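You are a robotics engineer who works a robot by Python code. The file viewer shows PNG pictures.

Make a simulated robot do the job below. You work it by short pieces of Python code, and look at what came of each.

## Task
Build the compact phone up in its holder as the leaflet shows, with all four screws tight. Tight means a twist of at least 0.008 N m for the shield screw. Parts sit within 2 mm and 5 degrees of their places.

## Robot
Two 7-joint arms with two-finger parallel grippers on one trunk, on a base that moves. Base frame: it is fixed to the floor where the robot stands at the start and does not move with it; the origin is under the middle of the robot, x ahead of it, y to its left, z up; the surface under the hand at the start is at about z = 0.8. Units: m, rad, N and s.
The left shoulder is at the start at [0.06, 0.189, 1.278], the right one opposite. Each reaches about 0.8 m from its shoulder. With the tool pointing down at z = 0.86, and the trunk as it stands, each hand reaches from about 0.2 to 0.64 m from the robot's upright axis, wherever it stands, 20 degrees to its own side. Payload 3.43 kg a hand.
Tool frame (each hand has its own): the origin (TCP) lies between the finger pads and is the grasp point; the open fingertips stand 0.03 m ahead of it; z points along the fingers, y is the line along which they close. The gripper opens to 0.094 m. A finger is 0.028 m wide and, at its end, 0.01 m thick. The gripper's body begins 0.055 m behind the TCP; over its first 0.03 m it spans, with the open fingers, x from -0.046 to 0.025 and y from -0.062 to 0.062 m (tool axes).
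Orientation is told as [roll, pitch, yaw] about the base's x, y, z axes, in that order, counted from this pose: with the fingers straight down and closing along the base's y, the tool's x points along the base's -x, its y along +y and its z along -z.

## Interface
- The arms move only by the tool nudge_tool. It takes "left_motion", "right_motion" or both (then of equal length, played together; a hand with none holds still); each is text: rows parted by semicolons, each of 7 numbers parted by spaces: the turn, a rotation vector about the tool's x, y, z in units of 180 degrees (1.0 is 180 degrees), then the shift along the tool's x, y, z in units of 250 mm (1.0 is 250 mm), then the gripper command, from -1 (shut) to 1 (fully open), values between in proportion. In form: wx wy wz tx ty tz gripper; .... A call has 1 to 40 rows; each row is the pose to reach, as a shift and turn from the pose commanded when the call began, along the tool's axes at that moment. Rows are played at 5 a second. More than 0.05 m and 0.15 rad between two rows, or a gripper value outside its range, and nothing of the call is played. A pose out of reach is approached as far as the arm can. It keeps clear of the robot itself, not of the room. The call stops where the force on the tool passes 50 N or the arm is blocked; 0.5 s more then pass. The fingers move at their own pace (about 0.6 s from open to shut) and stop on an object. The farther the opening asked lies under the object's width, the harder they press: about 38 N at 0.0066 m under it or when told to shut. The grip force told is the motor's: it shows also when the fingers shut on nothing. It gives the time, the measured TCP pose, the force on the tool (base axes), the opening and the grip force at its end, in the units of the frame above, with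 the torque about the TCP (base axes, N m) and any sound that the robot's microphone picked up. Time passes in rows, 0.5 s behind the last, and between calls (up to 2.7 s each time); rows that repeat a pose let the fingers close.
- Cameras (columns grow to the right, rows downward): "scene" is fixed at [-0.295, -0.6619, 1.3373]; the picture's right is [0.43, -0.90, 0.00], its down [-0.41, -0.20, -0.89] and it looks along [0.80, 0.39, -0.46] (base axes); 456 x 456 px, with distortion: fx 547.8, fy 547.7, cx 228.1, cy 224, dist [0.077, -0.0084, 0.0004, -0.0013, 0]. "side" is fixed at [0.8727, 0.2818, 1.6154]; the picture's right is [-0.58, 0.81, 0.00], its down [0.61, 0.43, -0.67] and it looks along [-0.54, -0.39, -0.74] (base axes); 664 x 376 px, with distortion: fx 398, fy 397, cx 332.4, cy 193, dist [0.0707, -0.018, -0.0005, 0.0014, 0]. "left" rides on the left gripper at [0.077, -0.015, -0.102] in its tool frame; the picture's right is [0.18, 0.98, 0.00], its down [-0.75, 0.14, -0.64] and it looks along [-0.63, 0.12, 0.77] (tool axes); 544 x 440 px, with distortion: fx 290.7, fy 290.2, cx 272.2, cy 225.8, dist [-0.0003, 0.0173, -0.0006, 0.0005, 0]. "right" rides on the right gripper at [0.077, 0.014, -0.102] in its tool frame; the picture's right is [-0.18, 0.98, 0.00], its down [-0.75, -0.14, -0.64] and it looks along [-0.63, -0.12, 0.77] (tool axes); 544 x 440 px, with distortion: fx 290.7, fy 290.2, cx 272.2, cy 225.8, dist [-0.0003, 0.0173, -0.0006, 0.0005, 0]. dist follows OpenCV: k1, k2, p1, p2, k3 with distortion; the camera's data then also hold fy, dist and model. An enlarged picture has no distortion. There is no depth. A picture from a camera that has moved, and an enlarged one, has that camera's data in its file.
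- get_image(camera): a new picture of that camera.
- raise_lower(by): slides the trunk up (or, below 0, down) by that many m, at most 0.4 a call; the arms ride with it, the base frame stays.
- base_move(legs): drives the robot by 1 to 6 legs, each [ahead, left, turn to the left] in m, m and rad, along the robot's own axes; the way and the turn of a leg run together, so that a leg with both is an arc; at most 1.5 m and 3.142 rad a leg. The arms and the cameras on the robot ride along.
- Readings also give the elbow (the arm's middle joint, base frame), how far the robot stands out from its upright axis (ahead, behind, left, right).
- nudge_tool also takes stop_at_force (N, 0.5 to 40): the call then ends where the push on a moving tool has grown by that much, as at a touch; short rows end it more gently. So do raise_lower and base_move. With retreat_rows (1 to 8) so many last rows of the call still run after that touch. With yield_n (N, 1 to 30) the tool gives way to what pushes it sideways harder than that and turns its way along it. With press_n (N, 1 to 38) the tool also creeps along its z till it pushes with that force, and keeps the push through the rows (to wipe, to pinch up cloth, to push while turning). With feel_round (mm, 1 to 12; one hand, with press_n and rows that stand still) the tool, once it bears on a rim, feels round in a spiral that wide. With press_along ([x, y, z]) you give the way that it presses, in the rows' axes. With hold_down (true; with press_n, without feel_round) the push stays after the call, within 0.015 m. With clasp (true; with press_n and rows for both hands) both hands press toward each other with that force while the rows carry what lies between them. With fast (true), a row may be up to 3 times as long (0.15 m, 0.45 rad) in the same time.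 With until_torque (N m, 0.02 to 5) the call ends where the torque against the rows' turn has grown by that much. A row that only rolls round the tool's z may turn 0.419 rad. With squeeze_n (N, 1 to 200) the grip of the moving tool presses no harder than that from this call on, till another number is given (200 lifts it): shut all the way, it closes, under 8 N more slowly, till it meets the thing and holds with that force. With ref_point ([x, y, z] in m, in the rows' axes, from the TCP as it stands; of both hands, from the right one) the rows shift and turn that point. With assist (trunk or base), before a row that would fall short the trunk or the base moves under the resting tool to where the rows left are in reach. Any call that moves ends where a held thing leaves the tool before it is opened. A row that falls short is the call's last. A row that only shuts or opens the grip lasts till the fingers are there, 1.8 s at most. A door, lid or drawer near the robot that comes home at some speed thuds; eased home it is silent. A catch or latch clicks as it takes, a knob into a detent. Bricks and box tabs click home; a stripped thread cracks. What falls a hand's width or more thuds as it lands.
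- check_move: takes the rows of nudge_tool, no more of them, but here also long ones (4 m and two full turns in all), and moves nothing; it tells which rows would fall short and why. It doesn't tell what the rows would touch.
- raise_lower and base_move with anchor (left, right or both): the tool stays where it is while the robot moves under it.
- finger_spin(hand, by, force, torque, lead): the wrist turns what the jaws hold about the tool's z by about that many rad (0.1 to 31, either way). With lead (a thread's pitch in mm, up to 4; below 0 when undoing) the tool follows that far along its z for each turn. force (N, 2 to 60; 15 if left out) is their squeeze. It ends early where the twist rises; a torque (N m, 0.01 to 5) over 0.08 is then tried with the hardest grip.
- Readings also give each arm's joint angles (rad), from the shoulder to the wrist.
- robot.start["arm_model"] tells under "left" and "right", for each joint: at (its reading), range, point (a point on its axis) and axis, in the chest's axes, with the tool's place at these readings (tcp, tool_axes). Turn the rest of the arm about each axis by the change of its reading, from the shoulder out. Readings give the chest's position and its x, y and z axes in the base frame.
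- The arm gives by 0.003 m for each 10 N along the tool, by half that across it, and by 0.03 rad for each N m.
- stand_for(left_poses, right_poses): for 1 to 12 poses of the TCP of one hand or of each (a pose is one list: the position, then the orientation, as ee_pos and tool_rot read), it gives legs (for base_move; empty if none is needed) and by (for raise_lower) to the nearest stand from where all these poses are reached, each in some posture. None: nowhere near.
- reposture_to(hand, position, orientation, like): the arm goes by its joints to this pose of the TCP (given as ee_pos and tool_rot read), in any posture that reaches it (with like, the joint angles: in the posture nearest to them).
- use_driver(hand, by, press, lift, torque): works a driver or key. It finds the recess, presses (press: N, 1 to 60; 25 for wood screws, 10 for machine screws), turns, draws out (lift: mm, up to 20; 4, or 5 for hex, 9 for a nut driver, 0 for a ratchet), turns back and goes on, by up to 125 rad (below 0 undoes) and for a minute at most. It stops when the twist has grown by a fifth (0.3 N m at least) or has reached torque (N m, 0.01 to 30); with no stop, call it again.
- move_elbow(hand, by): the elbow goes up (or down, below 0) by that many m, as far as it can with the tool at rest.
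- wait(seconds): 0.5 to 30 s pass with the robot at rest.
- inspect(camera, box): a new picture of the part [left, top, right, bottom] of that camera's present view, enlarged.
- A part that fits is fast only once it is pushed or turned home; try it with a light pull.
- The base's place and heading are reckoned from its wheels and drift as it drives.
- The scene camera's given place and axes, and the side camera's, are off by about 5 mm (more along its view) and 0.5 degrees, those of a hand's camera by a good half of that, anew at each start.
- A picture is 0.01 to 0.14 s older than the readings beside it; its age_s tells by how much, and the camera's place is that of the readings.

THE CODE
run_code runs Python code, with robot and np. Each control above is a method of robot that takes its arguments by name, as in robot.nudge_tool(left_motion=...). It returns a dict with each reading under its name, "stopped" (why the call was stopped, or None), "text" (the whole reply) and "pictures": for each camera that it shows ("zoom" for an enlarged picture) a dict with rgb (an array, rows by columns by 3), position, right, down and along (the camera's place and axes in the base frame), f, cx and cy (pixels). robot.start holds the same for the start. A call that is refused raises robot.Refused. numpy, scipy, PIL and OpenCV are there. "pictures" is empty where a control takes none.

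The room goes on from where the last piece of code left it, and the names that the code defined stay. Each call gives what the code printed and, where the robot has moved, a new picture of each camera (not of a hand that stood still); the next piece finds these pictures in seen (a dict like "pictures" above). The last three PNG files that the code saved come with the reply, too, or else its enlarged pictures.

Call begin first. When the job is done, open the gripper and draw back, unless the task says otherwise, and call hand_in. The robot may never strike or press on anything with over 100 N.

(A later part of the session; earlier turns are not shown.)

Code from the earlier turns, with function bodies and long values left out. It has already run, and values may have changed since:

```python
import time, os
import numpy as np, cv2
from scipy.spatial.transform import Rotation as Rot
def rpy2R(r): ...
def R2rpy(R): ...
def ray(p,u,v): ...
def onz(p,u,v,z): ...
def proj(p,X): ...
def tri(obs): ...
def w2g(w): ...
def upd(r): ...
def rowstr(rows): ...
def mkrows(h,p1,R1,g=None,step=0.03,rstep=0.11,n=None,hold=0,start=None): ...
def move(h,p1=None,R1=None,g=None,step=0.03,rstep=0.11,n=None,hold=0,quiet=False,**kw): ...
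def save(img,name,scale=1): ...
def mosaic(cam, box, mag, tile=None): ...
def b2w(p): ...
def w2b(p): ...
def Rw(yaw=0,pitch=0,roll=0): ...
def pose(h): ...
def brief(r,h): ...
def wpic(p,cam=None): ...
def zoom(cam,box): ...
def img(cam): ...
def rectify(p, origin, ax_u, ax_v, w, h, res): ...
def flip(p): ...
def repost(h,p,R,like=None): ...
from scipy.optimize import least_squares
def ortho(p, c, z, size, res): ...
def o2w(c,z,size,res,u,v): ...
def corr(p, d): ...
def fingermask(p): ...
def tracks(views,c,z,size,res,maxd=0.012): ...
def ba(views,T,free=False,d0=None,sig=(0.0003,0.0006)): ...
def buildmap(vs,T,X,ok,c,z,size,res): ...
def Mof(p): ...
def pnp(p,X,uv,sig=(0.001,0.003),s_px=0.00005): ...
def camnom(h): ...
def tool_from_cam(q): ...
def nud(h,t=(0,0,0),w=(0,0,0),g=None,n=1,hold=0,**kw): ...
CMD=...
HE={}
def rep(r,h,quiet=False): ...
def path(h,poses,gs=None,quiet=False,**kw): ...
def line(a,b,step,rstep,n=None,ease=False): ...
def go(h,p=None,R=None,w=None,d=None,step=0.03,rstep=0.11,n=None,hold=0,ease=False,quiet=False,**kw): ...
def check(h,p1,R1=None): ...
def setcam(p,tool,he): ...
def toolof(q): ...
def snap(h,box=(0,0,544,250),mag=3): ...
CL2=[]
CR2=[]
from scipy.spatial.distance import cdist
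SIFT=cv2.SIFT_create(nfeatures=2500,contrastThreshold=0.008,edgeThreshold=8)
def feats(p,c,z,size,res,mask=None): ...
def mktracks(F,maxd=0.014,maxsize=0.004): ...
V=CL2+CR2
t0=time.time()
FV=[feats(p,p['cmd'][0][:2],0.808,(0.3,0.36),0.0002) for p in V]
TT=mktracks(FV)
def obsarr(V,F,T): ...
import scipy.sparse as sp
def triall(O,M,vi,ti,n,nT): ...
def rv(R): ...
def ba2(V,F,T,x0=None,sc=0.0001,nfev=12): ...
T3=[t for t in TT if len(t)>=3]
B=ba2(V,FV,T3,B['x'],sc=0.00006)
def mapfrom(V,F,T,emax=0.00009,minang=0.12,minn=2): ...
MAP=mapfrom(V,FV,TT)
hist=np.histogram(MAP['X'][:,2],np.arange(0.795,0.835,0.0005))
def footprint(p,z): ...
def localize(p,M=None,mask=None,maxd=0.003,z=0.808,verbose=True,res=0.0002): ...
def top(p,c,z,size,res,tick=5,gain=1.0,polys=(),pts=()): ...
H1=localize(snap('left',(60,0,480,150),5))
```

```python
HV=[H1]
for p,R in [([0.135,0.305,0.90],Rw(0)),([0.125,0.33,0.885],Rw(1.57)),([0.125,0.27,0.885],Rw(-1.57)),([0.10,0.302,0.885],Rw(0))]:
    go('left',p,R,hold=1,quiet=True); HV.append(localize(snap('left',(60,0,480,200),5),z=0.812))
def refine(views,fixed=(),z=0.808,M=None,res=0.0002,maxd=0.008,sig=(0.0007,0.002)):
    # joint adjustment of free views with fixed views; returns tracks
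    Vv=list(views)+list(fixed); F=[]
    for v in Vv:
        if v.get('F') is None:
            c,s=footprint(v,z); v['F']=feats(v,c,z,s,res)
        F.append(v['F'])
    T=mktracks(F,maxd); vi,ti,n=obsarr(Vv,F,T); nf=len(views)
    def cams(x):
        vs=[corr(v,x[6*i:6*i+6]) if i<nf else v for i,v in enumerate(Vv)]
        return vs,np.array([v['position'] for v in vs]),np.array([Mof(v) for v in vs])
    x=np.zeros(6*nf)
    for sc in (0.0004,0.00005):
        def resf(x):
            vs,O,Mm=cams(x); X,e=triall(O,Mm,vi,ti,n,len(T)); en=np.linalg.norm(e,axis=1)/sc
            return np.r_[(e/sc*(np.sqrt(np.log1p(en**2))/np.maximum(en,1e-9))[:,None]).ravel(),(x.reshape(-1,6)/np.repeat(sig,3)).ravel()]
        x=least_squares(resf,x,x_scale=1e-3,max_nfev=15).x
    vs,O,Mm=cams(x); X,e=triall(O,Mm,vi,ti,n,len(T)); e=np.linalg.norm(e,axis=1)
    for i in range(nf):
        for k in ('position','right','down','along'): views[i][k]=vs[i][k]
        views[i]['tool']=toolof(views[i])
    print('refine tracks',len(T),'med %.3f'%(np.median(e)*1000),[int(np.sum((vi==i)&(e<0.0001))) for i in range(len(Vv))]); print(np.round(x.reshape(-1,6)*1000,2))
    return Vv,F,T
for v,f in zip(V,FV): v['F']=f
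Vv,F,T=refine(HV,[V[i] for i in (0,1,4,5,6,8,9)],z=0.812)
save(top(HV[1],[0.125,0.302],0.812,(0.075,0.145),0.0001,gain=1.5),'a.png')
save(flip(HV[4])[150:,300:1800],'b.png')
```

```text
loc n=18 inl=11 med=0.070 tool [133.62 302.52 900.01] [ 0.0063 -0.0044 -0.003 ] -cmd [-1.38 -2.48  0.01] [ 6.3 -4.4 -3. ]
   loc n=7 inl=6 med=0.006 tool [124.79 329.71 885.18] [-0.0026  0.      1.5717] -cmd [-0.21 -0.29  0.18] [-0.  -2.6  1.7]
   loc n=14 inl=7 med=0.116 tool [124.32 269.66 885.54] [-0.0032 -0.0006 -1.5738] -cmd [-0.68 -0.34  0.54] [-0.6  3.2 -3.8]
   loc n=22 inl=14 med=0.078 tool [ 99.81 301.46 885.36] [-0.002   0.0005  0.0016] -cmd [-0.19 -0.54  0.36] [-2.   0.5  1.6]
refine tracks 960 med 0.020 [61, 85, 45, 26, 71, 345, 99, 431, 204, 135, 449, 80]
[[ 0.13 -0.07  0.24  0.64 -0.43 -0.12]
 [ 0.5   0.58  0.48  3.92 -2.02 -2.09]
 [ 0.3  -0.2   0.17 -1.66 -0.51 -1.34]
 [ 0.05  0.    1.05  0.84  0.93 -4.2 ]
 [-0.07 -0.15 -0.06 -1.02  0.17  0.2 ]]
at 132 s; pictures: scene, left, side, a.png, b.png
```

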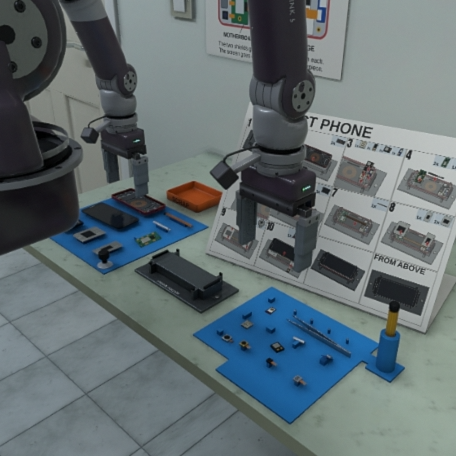

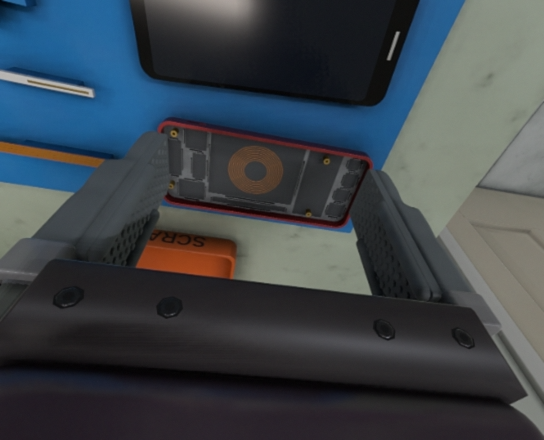

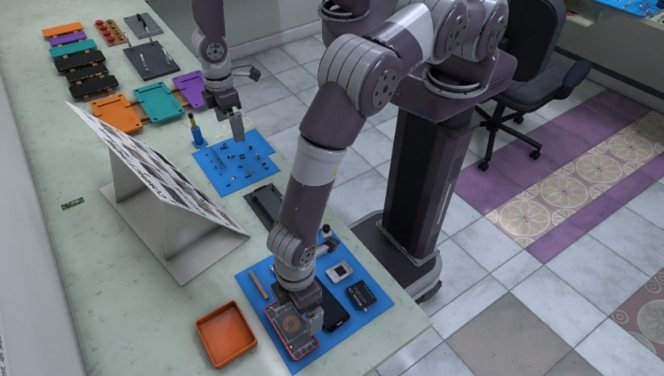

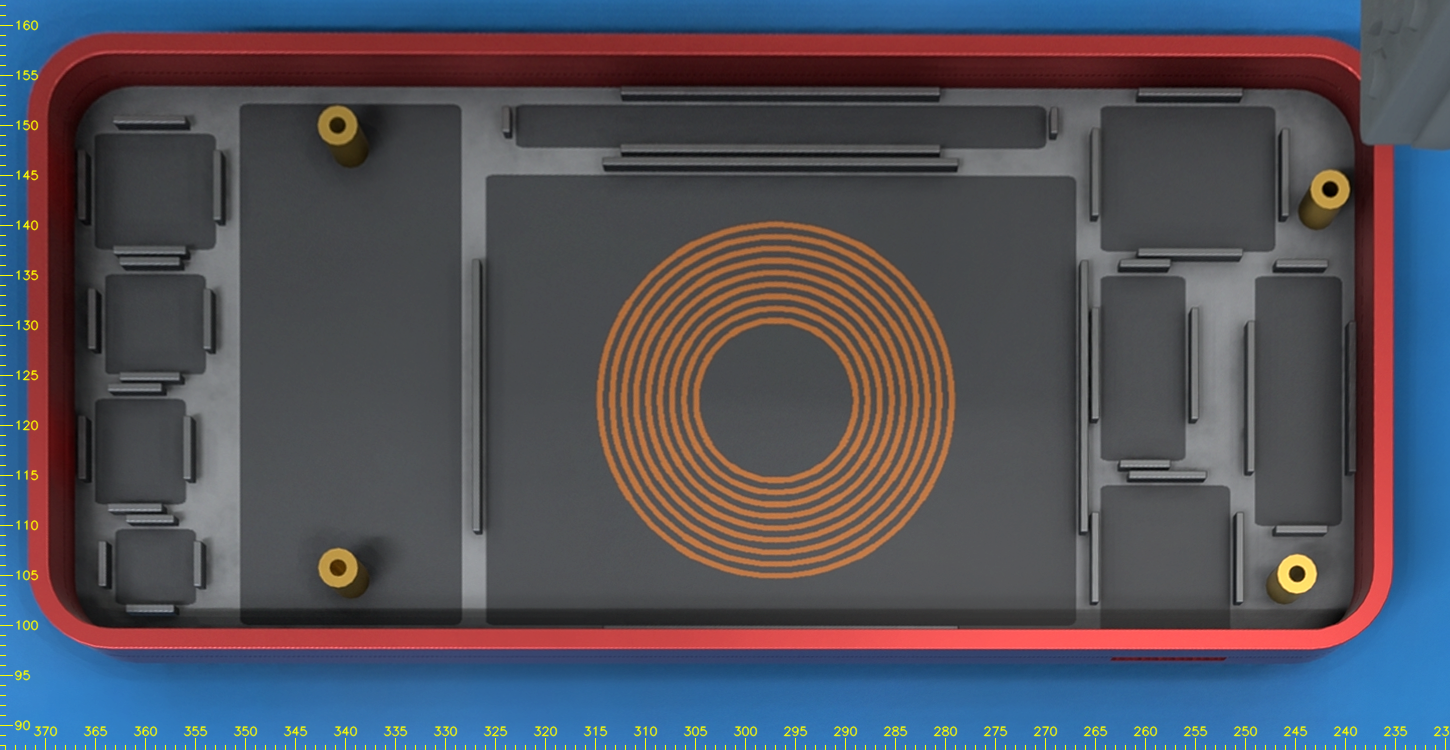

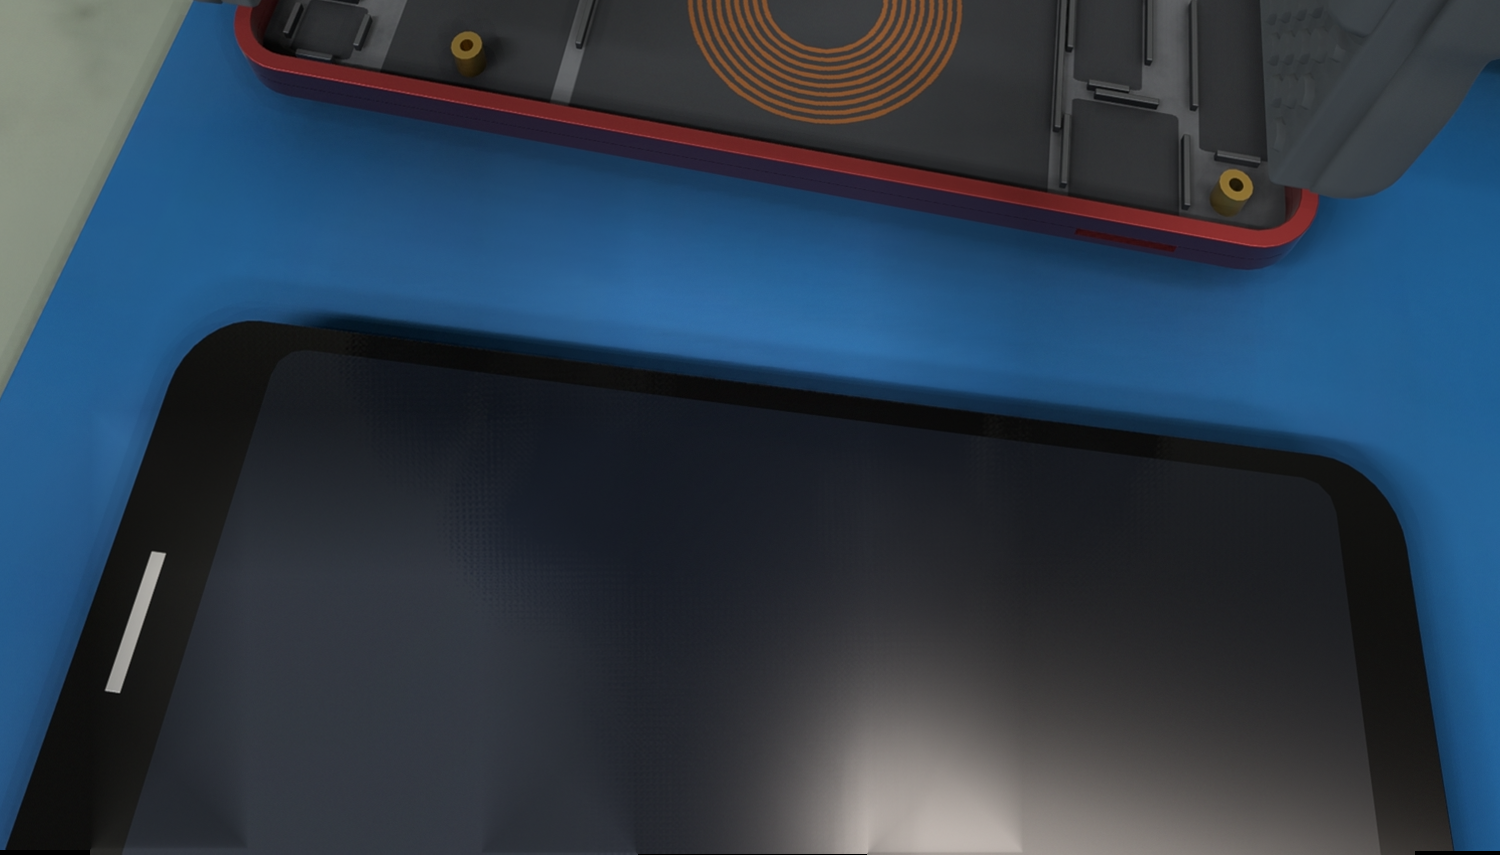

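```python
from scipy.ndimage import map_coordinates
def pproj(p,X):
    c=(X-p['position'])@Mof(p); return np.c_[p['f']*c[:,0]/c[:,2]+p['cx'],p['f']*c[:,1]/c[:,2]+p['cy']],c[:,2]
def smooth(p):
    if p.get('sm') is None: p['sm']=cv2.GaussianBlur(np.sqrt(p['rgb'].astype(np.float32)*255),(0,0),0.9)
    return p['sm']
def rrect(cx,cy,sx,sy,z,r=0.0,n=(8,8),sides='NSEW',corners=False,m=0.0003):
    # points, tangents; N=+x side, S=-x, W=+y, E=-y ; tangent such that outward normal = t x up
    P=[];T=[];k=r+m
    for s in sides:
        if s in 'NS':
            sg=1 if s=='N' else -1; t=np.linspace(-sy/2+k,sy/2-k,n[1]); P.append(np.c_[np.full(n[1],cx+sg*sx/2),cy+t,np.full(n[1],z)]); T.append(np.tile([0,sg,0.],(n[1],1)))
        else:
            sg=1 if s=='W' else -1; t=np.linspace(-sx/2+k,sx/2-k,n[0]); P.append(np.c_[cx+t,np.full(n[0],cy+sg*sy/2),np.full(n[0],z)]); T.append(np.tile([-sg,0,0.],(n[0],1)))
    if corners:
        for q,(a,b) in enumerate([(1,1),(-1,1),(-1,-1),(1,-1)]):
            an=q*np.pi/2+np.linspace(0.2,1.37,5); P.append(np.c_[cx+a*(sx/2-r)+r*np.cos(an),cy+b*(sy/2-r)+r*np.sin(an),np.full(5,z)]); T.append(np.c_[-np.sin(an),np.cos(an),0*an])
    return np.vstack(P),np.vstack(T)
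def circ(cx,cy,r,z,n=16):
    an=np.arange(n)*2*np.pi/n; return np.c_[cx+r*np.cos(an),cy+r*np.sin(an),np.full(n,z)],np.c_[-np.sin(an),np.cos(an),0*an]
def cat(L): return np.vstack([a[0] for a in L]),np.vstack([a[1] for a in L])
def xf(PT,t,R): return PT[0]@R.T+t,PT[1]@R.T
def Rz(a): return Rot.from_euler('z',a).as_matrix()
def Rxyz(r,p,y): return Rot.from_euler('xyz',[r,p,y]).as_matrix()
def findedges(p,P,T,rad,gmin=2.0,mask=None):
    uv,dep=pproj(p,P); uv2,_=pproj(p,P+T*1e-4); t=uv2-uv; t/=np.linalg.norm(t,axis=1)[:,None]+1e-12; n=np.c_[t[:,1],-t[:,0]]
    rp=max(rad*p['f']/np.median(dep),1.5); ss=np.arange(-np.ceil(rp)-1,np.ceil(rp)+1.01,0.5); im=smooth(p); H,W=im.shape[:2]
    acc=0
    for o in (-2,0,2):
        q=(uv[:,None,:]+ss[None,:,None]*n[:,None,:]+o*t[:,None,:]).astype(np.float32)
        acc=acc+cv2.remap(im,q[...,0],q[...,1],cv2.INTER_LINEAR,borderMode=cv2.BORDER_REPLICATE)/3
    g=np.linalg.norm(acc[:,2:]-acc[:,:-2],axis=2)/np.sqrt(3); s=ss[1:-1]
    pk=np.zeros_like(g,bool); pk[:,1:-1]=(g[:,1:-1]>=g[:,:-2])&(g[:,1:-1]>g[:,2:])
    sc=np.sqrt(g)*np.exp(-0.5*(s/(rp*0.7))**2)[None]*pk*(g>gmin); j=np.clip(sc.argmax(1),1,len(s)-2); i=np.arange(len(P))
    a,b,c=g[i,j-1],g[i,j],g[i,j+1]; off=s[j]+0.5*np.clip(0.5*(a-c)/(a-2*b+c-1e-9),-1,1)
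    ok=(sc.max(1)>0)&(uv[:,0]>rp+6)&(uv[:,0]<W-rp-6)&(uv[:,1]>rp+6)&(uv[:,1]<H-rp-6)&(dep>0)
    if mask is not None: ok&=mask[np.clip(uv[:,1].astype(int),0,H-1),np.clip(uv[:,0].astype(int),0,W-1)]>0
    return uv+off[:,None]*n,n,ok,dep/p['f']
def efit(fn,x0,sig,rads=(0.0008,0.0004,0.0002,0.00015),gmin=2.0,verbose=True):
    x0=np.array(x0,float); sig=np.array(sig,float)*np.ones(len(x0)); x=x0.copy()
    for rad in rads:
        E=[findedges(p,P,T,rad,gmin,p.get('mask')) for p,(P,T) in fn(x)]; sc=max(rad/5,0.00003)
        def res(y,raw=False):
            e=np.concatenate([(np.sum((pproj(p,P)[0]-q)*n,1)*k)[ok] for (p,(P,T)),(q,n,ok,k) in zip(fn(x0+y*sig),E)])
            if raw: return e
            e=e/sc; return np.r_[np.sign(e)*np.sqrt(np.log1p(e*e)),y]
        s=least_squares(res,(x-x0)/sig,max_nfev=15,diff_step=None,method='lm'); x=x0+s.x*sig
    e=res(s.x,True); nt=sum(len(a[2]) for a in E)
    efit.sd=np.sqrt(np.diag(np.linalg.inv(s.jac.T@s.jac)))*sig; efit.inl=int((np.abs(e)<0.00006).sum()); efit.n=nt
    if verbose: print('   efit pts %d found %d inl %d med %.3f'%(nt,len(e),efit.inl,np.median(np.abs(e))*1000))
    return x
def overlay(p,PT,c,half,scale=1,gain=1.3,col=(0,255,0),flipit=True):
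    uv,dep=pproj(p,np.array([c],float)); hp=half*p['f']/dep[0]; u0,v0=uv[0]-hp; n=int(2*hp*scale)
    M=np.array([[scale,0,-u0*scale],[0,scale,-v0*scale]]); o=cv2.warpAffine(np.clip(p['rgb']*gain,0,255).astype(np.uint8),M,(n,n),flags=cv2.INTER_CUBIC)
    if PT is not None:
        for u,v in (pproj(p,PT[0])[0]-[u0,v0])*scale: cv2.circle(o,(int(u*16),int(v*16)),16,col,-1,cv2.LINE_AA,4)
    return np.ascontiguousarray(o[::-1,::-1]) if flipit else o
def tile(ims,cols=None):
    cols=cols or len(ims); h=max(i.shape[0] for i in ims); w=max(i.shape[1] for i in ims); rows=-(-len(ims)//cols)
    o=np.zeros((rows*h,cols*w,3),np.uint8)
    for k,i in enumerate(ims): o[k//cols*h:k//cols*h+i.shape[0],k%cols*w:k%cols*w+i.shape[1]]=i
    return o
mm=0.001
PADS={'silver':(17.35,56,11.5,12),'gold':(4.1,56,10,10),'ear':(-8.65,57.5,10.5,9),'front':(-20.15,56,7.5,8),'mb':(0,36.5,52,22),'aerial':(23.85,-6.5,4.3,53),'batt':(-3.5,-6.5,45,59),'speaker':(18.7,-47.3,14.5,17.5),'vib':(-0.3,-42.8,18.5,8.5),'cage':(-19.5,-45.1,15,13),'chg':(-3.5,-58.4,25,8.7)}
for v in HV: v['mask']=fingermask(v)
def hmodel(x):
    L=[rrect(a*mm,b*mm,c*mm,d*mm,0,r=0.0006,n=(max(4,int(c/2)),max(4,int(d/2)))) for a,b,c,d in PADS.values()]
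    L+=[circ(-3.5*mm,-6*mm,17.9*mm,0,40),circ(-3.5*mm,-6*mm,7.7*mm,0,30)]
    return cat(L)
HM0=hmodel(0)
def fn(x):
    PT=xf(HM0,x[:3],Rz(x[3])); return [(corr(v,x[4+6*i:10+6*i]),PT) for i,v in enumerate(HV)]
xh=efit(fn,[0.126,0.303,0.812,0]+[0]*30,[0.001,0.001,0.001,0.01]+([0.0003]*3+[0.001]*3)*5,rads=(0.0006,0.0003,0.0002,0.00015))
print(xh[:4],np.round(xh[4:].reshape(-1,6)*1000,2))
for i,v in enumerate(HV):
    q=corr(v,xh[4+6*i:10+6*i])
    for k in ('position','right','down','along'): v[k]=q[k]
# rim and posts
def fn2(x):
    L=[rrect(0,0,x[0],x[1],x[2],r=x[3],n=(20,40),corners=True),rrect(0,0,x[0]-2*x[4],x[1]-2*x[4],x[2],r=x[3]-x[4],n=(20,40),corners=True)]
    for k in range(4): L+=[circ(x[8+2*k],x[9+2*k],x[6],x[5]),circ(x[8+2*k],x[9+2*k],x[7],x[5],10)]
    PT=xf(cat(L),xh[:3],Rz(xh[3])); return [(v,PT) for v in HV]
# first guesses of the post tops by two rays
for n,uv in enumerate([(337,125),(338,567),(1329,189),(1296,573)]):
    X=o2w([0.125,0.302],0.812,(0.075,0.145),0.0001,*uv); o=HV[1]['position']
    print([np.round((o+(X-o)*(z-o[2])/(0.812-o[2])-xh[:3])*1000,2) for z in (0.817,0.818)])
for uv in [(700,33),(700,53),(700,629),(700,648),(28,350),(48,350),(1374,350),(1393,350)]:
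    X=o2w([0.125,0.302],0.812,(0.075,0.145),0.0001,*uv); o=HV[1]['position']
    print([np.round((o+(X-o)*(z-o[2])/(0.812-o[2])-xh[:3])*1000,2) for z in (0.818,0.819)])
save(tile([overlay(v,xf(HM0,xh[:3],Rz(xh[3])),xh[:3]+[0,-0.04,0],0.035,1) for v in (HV[1],HV[3])]),'a.png')
```

```text
efit pts 2480 found 1877 inl 1383 med 0.029
[ 0.1259  0.3026  0.8118 -0.0001] [[-0.06  0.04  0.07  0.77 -1.82 -0.99]
 [ 0.51  0.46  0.11  3.46 -3.78 -1.96]
 [ 0.01 -0.53 -0.2   0.06  0.19 -0.86]
 [-0.04  0.02 -0.11 -1.2   0.3  -1.17]
 [ 0.05 -0.38 -0.21 -0.55 -1.74 -1.28]]
[array([21.67, 36.86,  5.18]), array([21.18, 36.6 ,  6.18])]
[array([-21.34,  36.76,   5.18]), array([-21.58,  36.5 ,   6.18])]
[array([ 15.44, -59.65,   5.18]), array([ 14.98, -59.37,   6.18])]
[array([-21.92, -56.43,   5.18]), array([-22.16, -56.18,   6.18])]
[array([30.08,  1.48,  6.18]), array([29.54,  1.41,  7.18])]
[array([28.14,  1.48,  6.18]), array([27.61,  1.41,  7.18])]
[array([-27.58,   1.48,   6.18]), array([-27.8 ,   1.41,   7.18])]
[array([-29.42,   1.48,   6.18]), array([-29.62,   1.41,   7.18])]
[array([-0.59, 66.49,  6.18]), array([-0.96, 66.06,  7.18])]
[array([-0.59, 64.56,  6.18]), array([-0.96, 64.14,  7.18])]
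[array([ -0.59, -63.72,   6.18]), array([ -0.96, -63.43,   7.18])]
[array([ -0.59, -65.56,   6.18]), array([ -0.96, -65.25,   7.18])]
at 132 s; pictures: a.png
```

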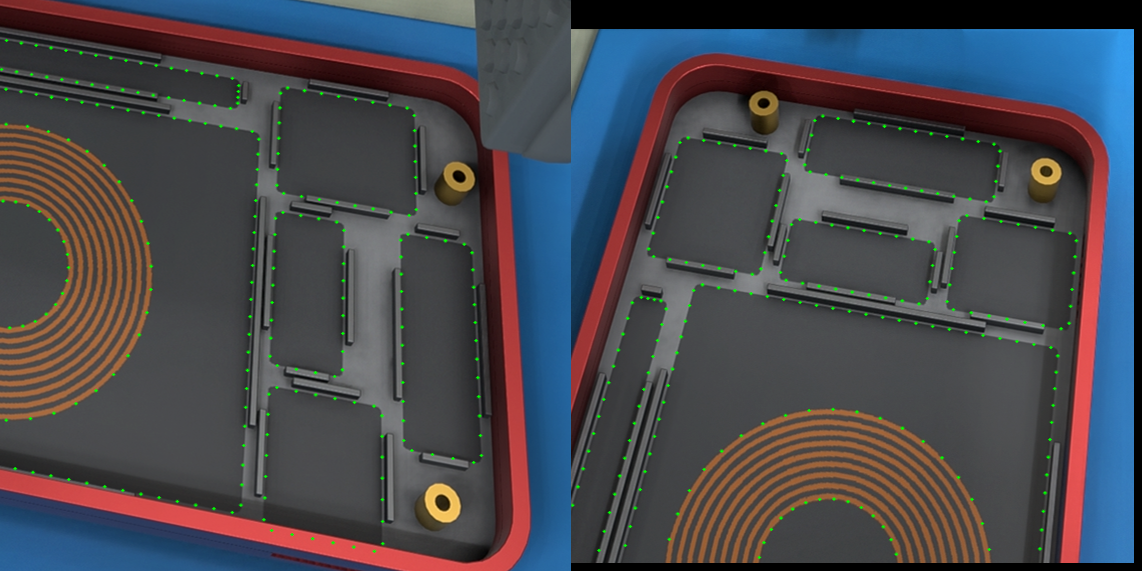

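```python
names=list(PADS)
def hfull(y):
    y=np.array(y)*mm
    L=[rrect(*y[4*k:4*k+4],0,r=0.0006,n=(max(4,int(PADS[n][2]/2)),max(4,int(PADS[n][3]/2)))) for k,n in enumerate(names)]
    c=y[44:48]; L+=[circ(c[0],c[1],c[2],0,40),circ(c[0],c[1],c[3],0,30)]
    x=y[48:]
    L+=[rrect(0,0,x[0],x[1],x[2],r=x[3],n=(20,40),corners=True),rrect(0,0,x[0]-2*x[4],x[1]-2*x[4],x[2],r=x[3]-x[4],n=(20,40),corners=True)]
    for k in range(4): L+=[circ(x[8+2*k],x[9+2*k],x[6],x[5]),circ(x[8+2*k],x[9+2*k],x[7],x[5],10)]
    return cat(L)
y0=np.r_[np.ravel(list(PADS.values())),[-3.5,-6,17.9,7.7],[59.2,131.4,7.2,8,1.85,5.4,1.9,0.8, 21.5,36.5,-21.5,36.5,15.3,-59.5,-22,-56.3]]
def fn(x):
    PT=xf(hfull(x[34:]),x[:3],Rz(x[3])); return [(corr(v,x[4+6*i:10+6*i]),PT) for i,v in enumerate(HV)]
t0=time.time()
xx=efit(fn,np.r_[xh[:4],[0]*30,y0],np.r_[[0.001,0.001,0.001,0.01]+([0.0003]*3+[0.002]*3)*5,[0.3]*48,[0.7]*16],rads=(0.0006,0.0004,0.0003,0.0002,0.00015))
print(time.time()-t0,xx[:4],np.round(xx[4:34].reshape(-1,6)*1000,2))
for k,n in enumerate(names): print(n,np.round(xx[34+4*k:38+4*k],2))
print(np.round(xx[78:],2))
PT=fn(xx)
save(tile([overlay(PT[1][0],PT[1][1],xx[:3]+[0,0.04,0],0.035,1.2),overlay(PT[3][0],PT[3][1],xx[:3]+[0,-0.04,0],0.035,1.2)]),'a.png')
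```

```text
efit pts 4400 found 3077 inl 2845 med 0.014
28.6234290599823 [ 0.1259  0.3026  0.812  -0.0008] [[ 0.03  0.12  0.08  0.46 -0.35 -0.22]
 [ 0.16 -0.02  0.04 -0.43 -1.04 -0.45]
 [-0.26  0.18  0.03  1.08  0.83  1.29]
 [-0.47  0.24  0.18  0.88  2.09  2.16]
 [-0.04 -0.03  0.11 -0.64 -0.26  0.01]]
silver [17.22 56.1  11.54 12.45]
gold [ 4.01 56.1   9.98 10.41]
ear [-8.69 57.4  10.54  9.03]
front [-20.19  55.92   7.54   8.01]
mb [ 0.01 36.45 51.99 22.12]
aerial [23.84 -6.54  4.31 52.98]
batt [-3.49 -6.53 44.99 58.99]
speaker [ 18.71 -47.25  14.55  17.49]
vib [ -0.24 -42.74  18.47   8.49]
cage [-19.46 -45.15  15.04  13.32]
chg [ -3.49 -58.32  24.96   8.71]
[ -3.49  -5.99  17.88   7.67  59.34 131.89   6.32   8.13   1.98   4.93   1.9    0.75  21.49  36.46 -21.47  36.46  15.49 -60.15 -21.98 -56.94]
at 132 s; pictures: a.png
```

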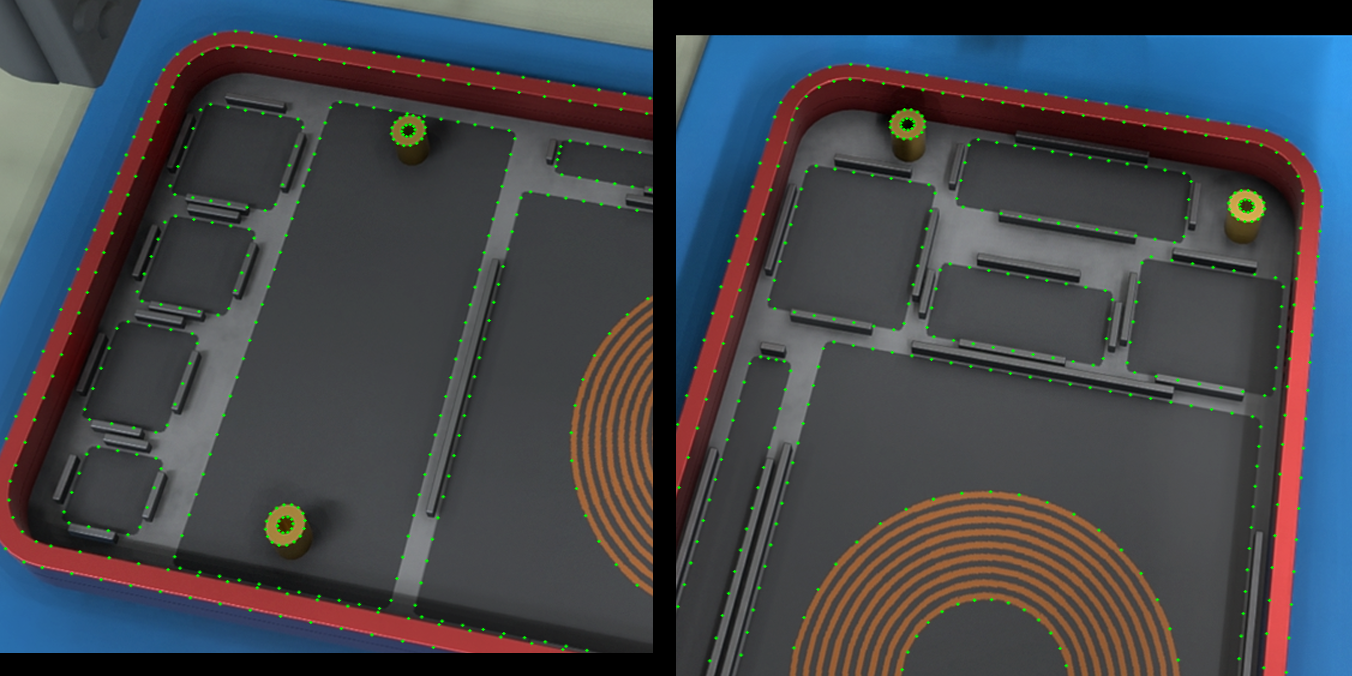

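```python
for i,v in enumerate(HV):
    q=corr(v,xx[4+6*i:10+6*i])
    for k in ('position','right','down','along'): v[k]=q[k]
PADS={'silver':(17.22,55.95,11.5,12),'gold':(4.0,55.95,10,10),'ear':(-8.7,57.42,10.5,9),'front':(-20.2,55.93,7.5,8),'mb':(0,36.45,52,22),'aerial':(23.84,-6.52,4.3,53),'batt':(-3.5,-6.52,45,59),'speaker':(18.71,-47.25,14.5,17.5),'vib':(-0.24,-42.74,18.5,8.5),'cage':(-19.46,-45.0,15,13),'chg':(-3.49,-58.32,25,8.7)}
POSTS=np.array([[21.49,36.46],[-21.47,36.46],[15.49,-60.15],[-21.98,-56.94]])*mm
def hmodel(pads=None,coil=True,posts=(0,1,2,3),rim=True):
    pads=list(PADS) if pads is None else pads
    L=[rrect(*(np.array(PADS[n])*mm),0,r=0.0006,n=(max(5,int(PADS[n][2]/1.5)),max(5,int(PADS[n][3]/1.5)))) for n in pads]
    if coil: L+=[circ(-3.49*mm,-5.99*mm,17.88*mm,0,50),circ(-3.49*mm,-5.99*mm,7.67*mm,0,30)]
    if rim: L+=[rrect(0,0,59.34*mm,131.89*mm,6.32*mm,r=8.13*mm,n=(30,60),corners=True),rrect(0,0,55.38*mm,127.93*mm,6.32*mm,r=6.15*mm,n=(30,60),corners=True)]
    for k in posts: L+=[circ(*POSTS[k],1.9*mm,4.93*mm),circ(*POSTS[k],0.75*mm,4.93*mm,10)]
    return cat(L)
HOUS0=(xx[:3].copy(),Rz(xx[3]))
KV=[]
for p,R in [([0.005,0.0,0.905],Rw(0)),([0.0,0.03,0.895],Rw(1.57)),([0.0,-0.03,0.895],Rw(-1.57))]:
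    if len(KV)==0: go('left',[0.03,0.2,0.93],Rw(0),quiet=True)
    go('left',p,R,hold=1,quiet=True); KV.append(localize(snap('left',(40,0,500,220),4)))
Vv,F,T=refine(KV,[V[i] for i in (11,12,22,23,24,25,26)])
save(top(KV[0],[0.0,0.0],0.822,(0.11,0.2),0.00014,tick=10,gain=1.5),'a.png')
save(tile([flip(KV[1])[100:,500:1500],flip(KV[2])[100:,500:1500]])[::,::],'b.png',0.7)
```

```text
loc n=100 inl=92 med=0.024 tool [  5.91   0.62 905.72] [-0.0042 -0.0002 -0.0035] -cmd [0.91 0.62 0.72] [-4.2 -0.2 -3.5]
   loc n=83 inl=79 med=0.051 tool [  0.65  29.89 896.02] [-0.0023  0.0032  1.5732] -cmd [ 0.65 -0.11  1.02] [-3.2 -2.3  3.2]
   loc n=90 inl=84 med=0.023 tool [  0.34 -29.46 895.91] [-0.002  -0.0028 -1.5692] -cmd [0.34 0.54 0.91] [-2.8  2.   0.8]
refine tracks 535 med 0.027 [125, 88, 124, 24, 160, 135, 134, 198, 147, 131]
[[-0.08  0.15  0.09  0.92  0.31  0.3 ]
 [ 0.19 -0.12 -0.07 -0.68 -0.93 -0.25]
 [ 0.    0.11  0.02  0.52 -0.02  0.12]]
at 146 s; pictures: scene, left, side, a.png, b.png
```

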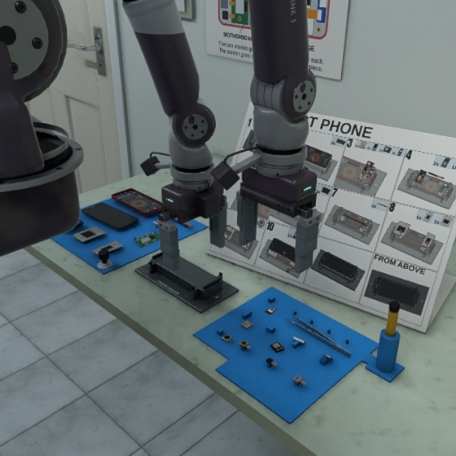

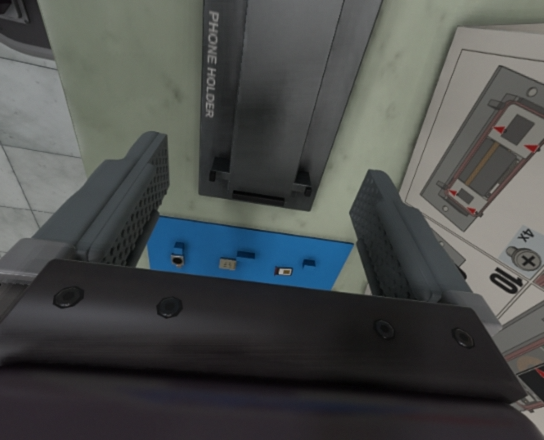

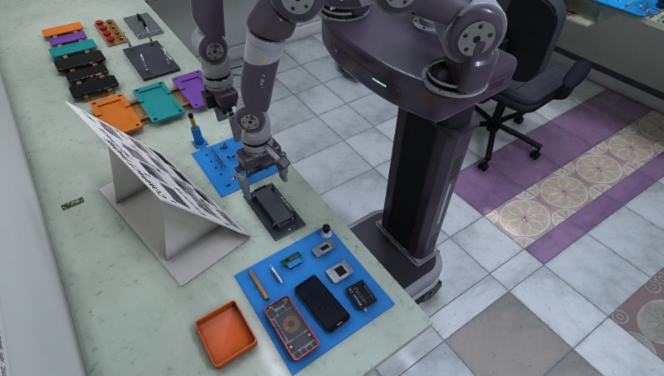

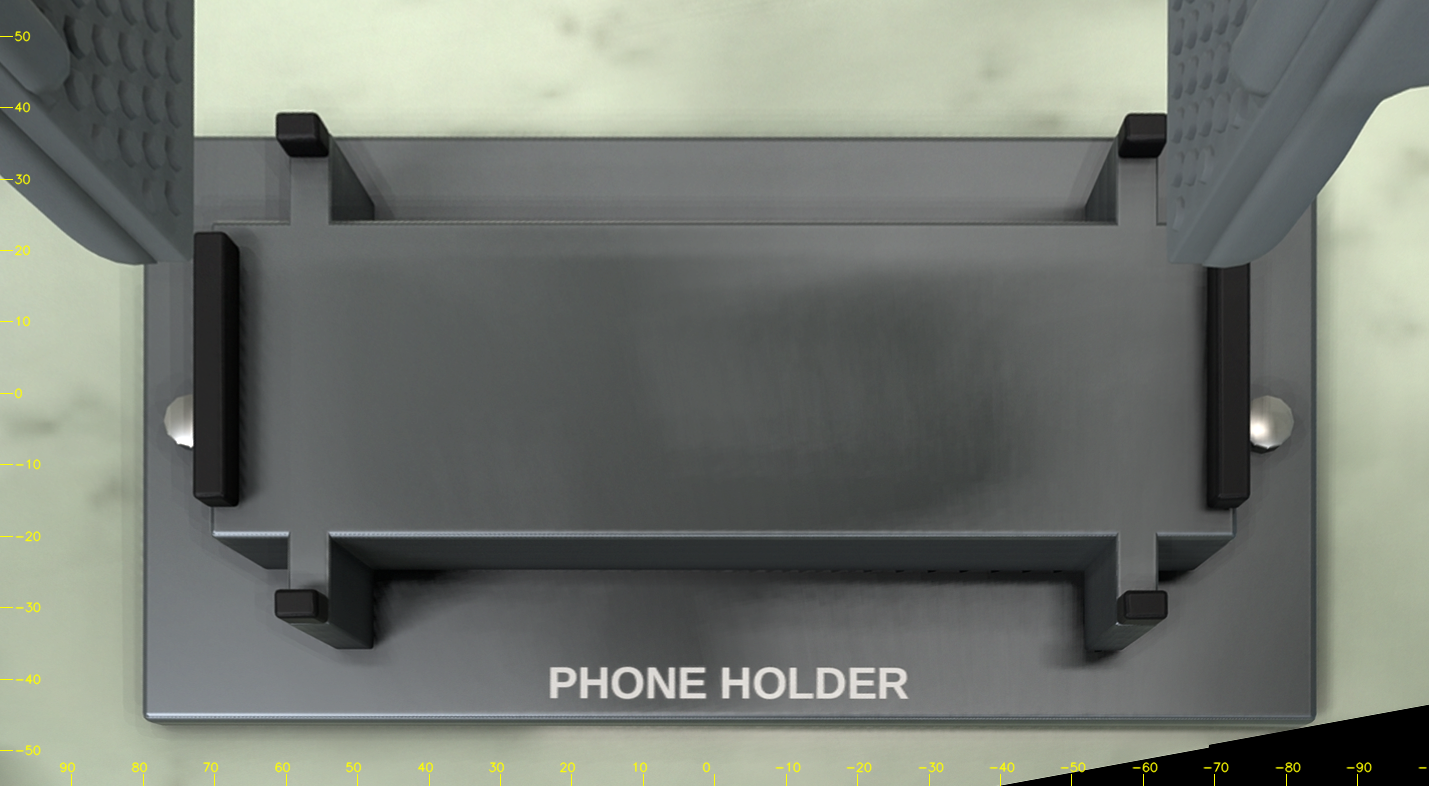

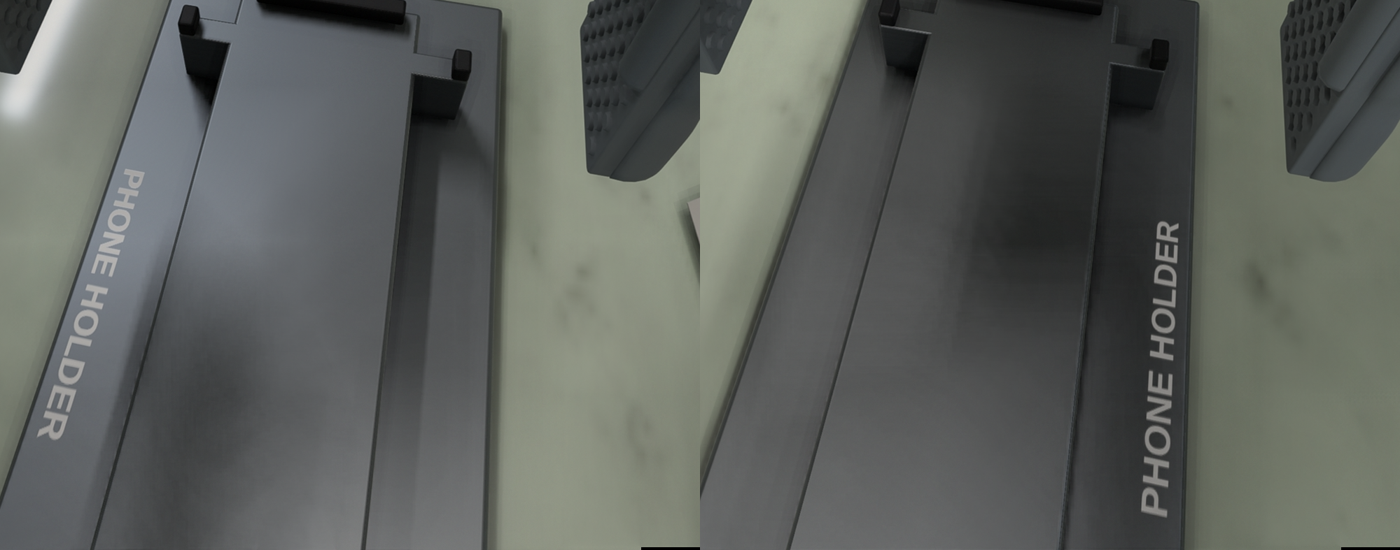

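```python
def pick(p,c,z,size,res,u,v,z2):
    X=o2w(c,z,size,res,u,v); o=p['position']; return o+(X-o)*(z2-o[2])/(z-o[2])
a=(KV[0],[0.0,0.0],0.822,(0.11,0.2),0.00014)
def tri2(obs): 
    X,e=tri(obs); return np.round(X*1000,2),e
def uvo(a,u,v): return (a[0],)+tuple(pproj(a[0],o2w(*a[1:],u,v)[None])[0][0])
def uvf(p,u,v,u0=0,v0=0,s=1): h,w=p['rgb'].shape[:2]; return (p,w-1-(u/s+u0),h-1-(v/s+v0))
print(tri2([uvo(a,330,533),uvf(KV[1],230,43,500,100,0.7)]))
print(tri2([uvo(a,330,223),uvf(KV[1],413,74,500,100,0.7)]))
print(tri2([uvo(a,1117,223),uvf(KV[2],930-700,33,500,100,0.7)]))
print(tri2([uvo(a,1117,533),uvf(KV[2],1110-700,63,500,100,0.7)]))
for z2 in (0.824,0.826): print([np.round(pick(*a,u,v,z2)*1000,2) for u,v in [(213,533),(1236,533),(213,222)]])
print([np.round(pick(*a,u,v,0.806)*1000,2) for u,v in [(145,716),(1315,716),(1000,138)]])
KV+= [V[23],V[24],V[26]]
for v in KV: v['mask']=fingermask(v)
save(tile([top(KV[1],[0.0,0.055],0.826,(0.09,0.05),0.0001,gain=1.8),top(KV[2],[0.0,-0.058],0.826,(0.09,0.05),0.0001,gain=1.8)]),'a.png')
```

```text
(array([-20.49,  52.68, 825.35]), [7e-05, 7e-05])
(array([ 22.54,  52.98, 824.51]), [7e-05, 7e-05])
(array([ 22.12, -55.54, 825.25]), [0.0, 0.0])
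(array([-20.54, -55.5 , 825.13]), [9e-05, 9e-05])
[array([-20.16,  69.29, 824.  ]), array([-20.16, -72.34, 824.  ]), array([ 22.9 ,  69.29, 824.  ])]
[array([-20.7,  68.4, 826. ]), array([-20.7 , -71.64, 826.  ]), array([ 21.88,  68.4 , 826.  ])]
[array([-43.21,  87.66, 806.  ]), array([-43.21, -90.69, 806.  ]), array([ 44.9 , -42.67, 806.  ])]
at 146 s; pictures: a.png
```

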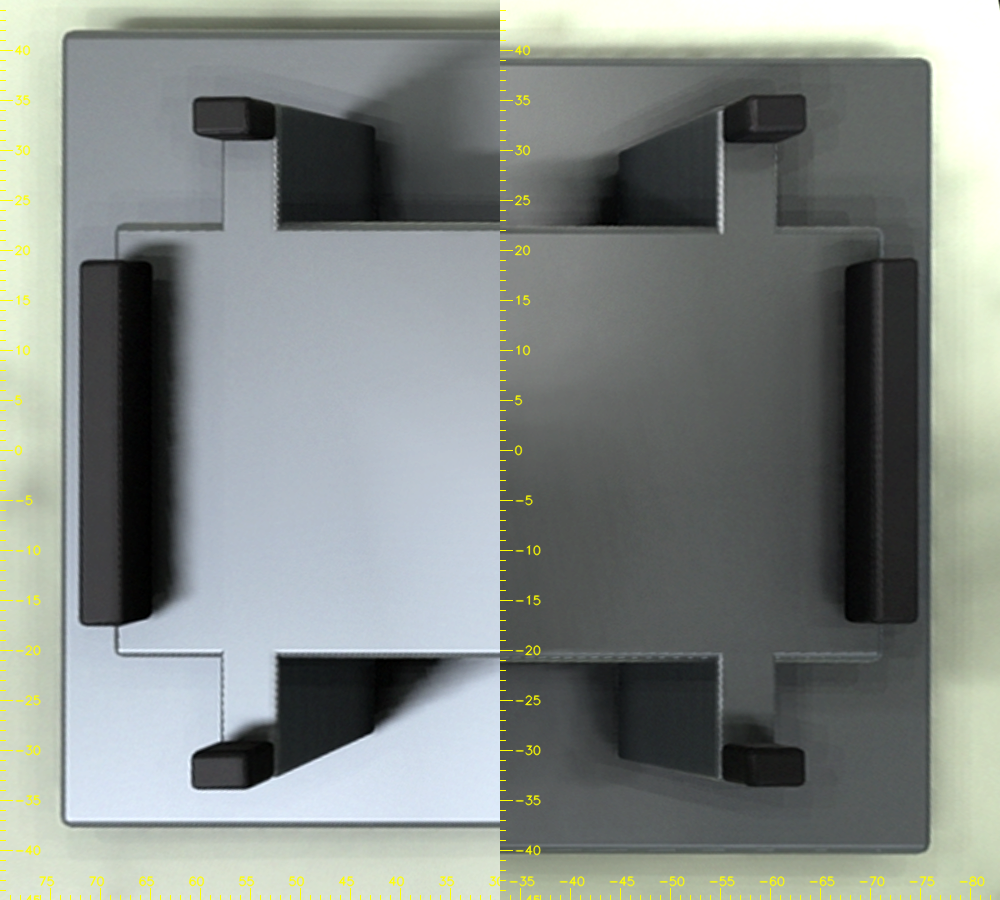

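```python
go('left',[0.03,0.2,0.95],Rw(0),quiet=True)
def toolpic(p):
    return setcam(p,(np.zeros(3),np.eye(3)),HE[p['cam']])
def grid(o,o0,ax,res,tick=5):
    H,W=o.shape[:2]
    for k in range(-200,200):
        u=(k*mm-o0[0])*ax[0]/res; v=(k*mm-o0[1])*ax[1]/res; big=k%tick==0
        if 0<=u<W:
            cv2.line(o,(int(round(u)),H-1),(int(round(u)),H-(12 if big else 5)),(255,255,0),1)
            if big: cv2.putText(o,str(k),(int(u)-8,H-15),0,0.4,(255,255,0),1,cv2.LINE_AA)
        if 0<=v<H:
            cv2.line(o,(0,int(round(v))),(12 if big else 5,int(round(v))),(255,255,0),1)
            if big: cv2.putText(o,str(k),(14,int(v)+4),0,0.4,(255,255,0),1,cv2.LINE_AA)
    return o
FI={}
ims=[]
for h in ('left','right'):
    p=toolpic(snap(h,(100,110,440,300),5)); FI[h]=p
    for sg in (-1,1):
        o=rectify(p,[-0.02,sg*0.04695,0.005],[1,0,0],[0,0,1],0.04,0.032,0.00008)
        ims.append(grid(np.clip(o*1.8,0,255).astype(np.uint8),(-0.02,0.005),(1,1),0.00008))
save(tile(ims,2),'a.png')
```

```text
at 149 s; pictures: scene, left, side, a.png
```

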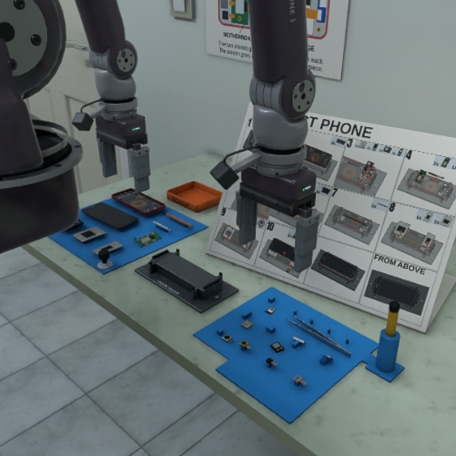

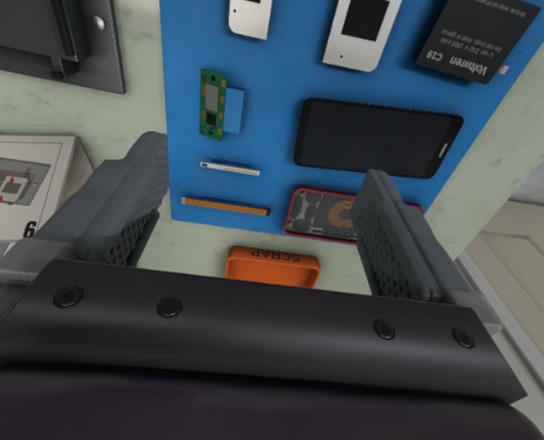

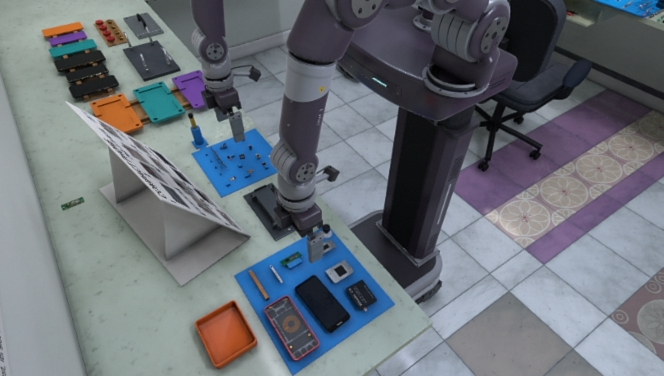

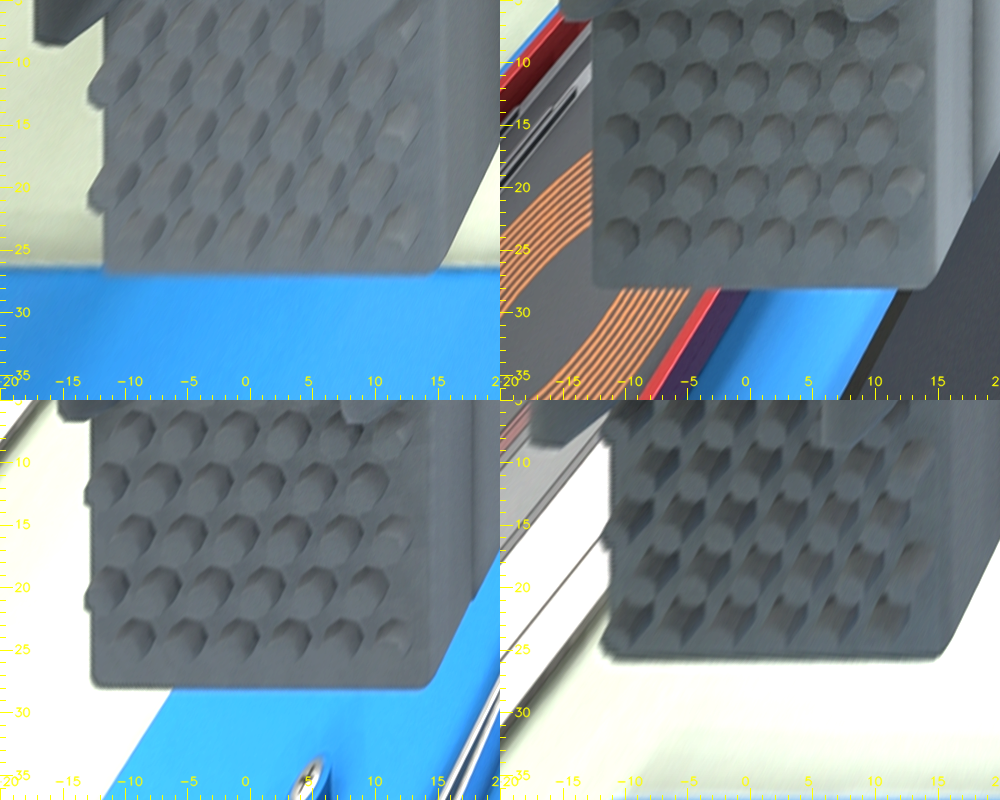

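```python
def mapadd(M,N):
    return {k:np.concatenate([M[k],N[k]]) for k in M} if len(N['X']) else M
def mapdel(M,lo,hi):
    k=~np.all((M['X']>np.array(lo))&(M['X']<np.array(hi)),1); return {a:M[a][k] for a in M}
MAP=mapadd(MAP,mapfrom(Vv,F,[t for t in T if any(i<3 for i,_ in t)])); print(len(MAP['X']))
def fingermask(p,grow=1.5):
    h,w=p['rgb'].shape[:2]; m=np.full((h,w),255,np.uint8); q=toolpic(p); W=p.get('w',0.094)/2; g=grow*mm
    boxes=[]
    for s in (-1,1):
        boxes+=[[(x,s*y,z) for x in (-0.014-g,0.014+g) for y,z in ((W-g,0.03+g),(W+0.011+g,0.03+g),(W+0.016+g,0.01),(W-g,-0.06),(W+0.025,-0.06),(W+0.025,0.003))]]
    boxes+=[[(x,y,z) for x in (-0.046,0.027) for y in (-0.08,0.08) for z in (-0.05,-0.06)]]
    for b in boxes:
        uv,dep=pproj(q,np.array(b)); cv2.fillConvexPoly(m,cv2.convexHull(np.clip(uv,-2e4,2e4).astype(np.int32)),0)
    blk=cv2.dilate((p['rgb'].max(2)==0).astype(np.uint8),np.ones((9,9))); m[blk>0]=0
    m[:5]=0;m[-5:]=0;m[:,:5]=0;m[:,-5:]=0
    return m
def sync(h,tool): CMD[h]=(np.array(tool[0]),np.array(tool[1]))
def view(h,box=(40,0,500,220),mag=4,loc=True,**kw):
    p=snap(h,box,mag); p['mask']=fingermask(p)
    if loc: p=localize(p,mask=p['mask'],**kw)
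    p['tool']=toolof(p); return p
def fitobj(views,model,t0,R0,sig=(0.001,)*3+(0.02,)*3,rads=(0.001,0.0005,0.00025,0.00015),verbose=True,**kw):
    if isinstance(views,dict): views=[views]
    def ps(x): return np.array(t0)+x[:3],Rot.from_rotvec(x[3:]).as_matrix()@R0
    x=efit(lambda x:[(v,xf(model,*ps(x))) for v in views],np.zeros(6),sig,rads,verbose=verbose,**kw); t,R=ps(x)
    if verbose: print('   obj',np.round(t*1000,2),'rpy',np.round(Rot.from_matrix(R).as_euler('xyz'),4),'sd',np.round(efit.sd*1000,2))
    return t,R
def fitcam(p,model,sig=(0.0008,)*3+(0.003,)*3,rads=(0.001,0.0005,0.00025,0.00015),verbose=True,**kw):
    t0,R0_=toolof(p)
    def cam(x): return setcam(p,(t0+x[:3],Rot.from_rotvec(x[3:]).as_matrix()@R0_),HE[p['cam']])
    smooth(p); x=efit(lambda x:[(cam(x),model)],np.zeros(6),sig,rads,verbose=False,**kw); q=cam(x); q['tool']=toolof(q); t,R=q['tool']
    if verbose: print('   cam inl %d/%d tool'%(efit.inl,efit.n),np.round(t*1000,2),np.round(R2rpy(R),4),'-cmd',np.round((t-p['cmd'][0])*1000,2),np.round(rv(R@p['cmd'][1].T)*1000,1),'sd',np.round(efit.sd*1000,2))
    return q
def inv(a): return -a[1].T@a[0],a[1].T
def mul(a,b): return a[0]+a[1]@b[0],a[1]@b[1]
HMOD=hmodel()
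go('left',[0.1259,0.3026,0.90],Rw(-np.pi/2),w=0.07,quiet=True)
go('left',[0.1259,0.3026,0.856],hold=1,step=0.015)
p=view('left',(80,0,460,220),4,loc=False); p=fitcam(p,xf(HMOD,*HOUS0))
save(overlay(p,xf(HMOD,*HOUS0),HOUS0[0],0.06,0.8),'a.png')
```

```text
4189
L t=155 cmd [125.9 302.6 856. ] [ 0.     0.    -1.571] rd-cmd [-1.2  0.6 -0.4] [-2.  0. -1.] F [-0.2 -0.7 -0.2] w=69.9 gf=0.0  
   cam inl 647/1150 tool [125.33 302.08 856.  ] [ 0.0004 -0.0023 -1.571 ] -cmd [-0.57 -0.52  0.  ] [-2.3 -0.4 -0.2] sd [0.02 0.01 0.01 0.23 0.4  0.07]
at 155 s; pictures: scene, left, side, a.png
```

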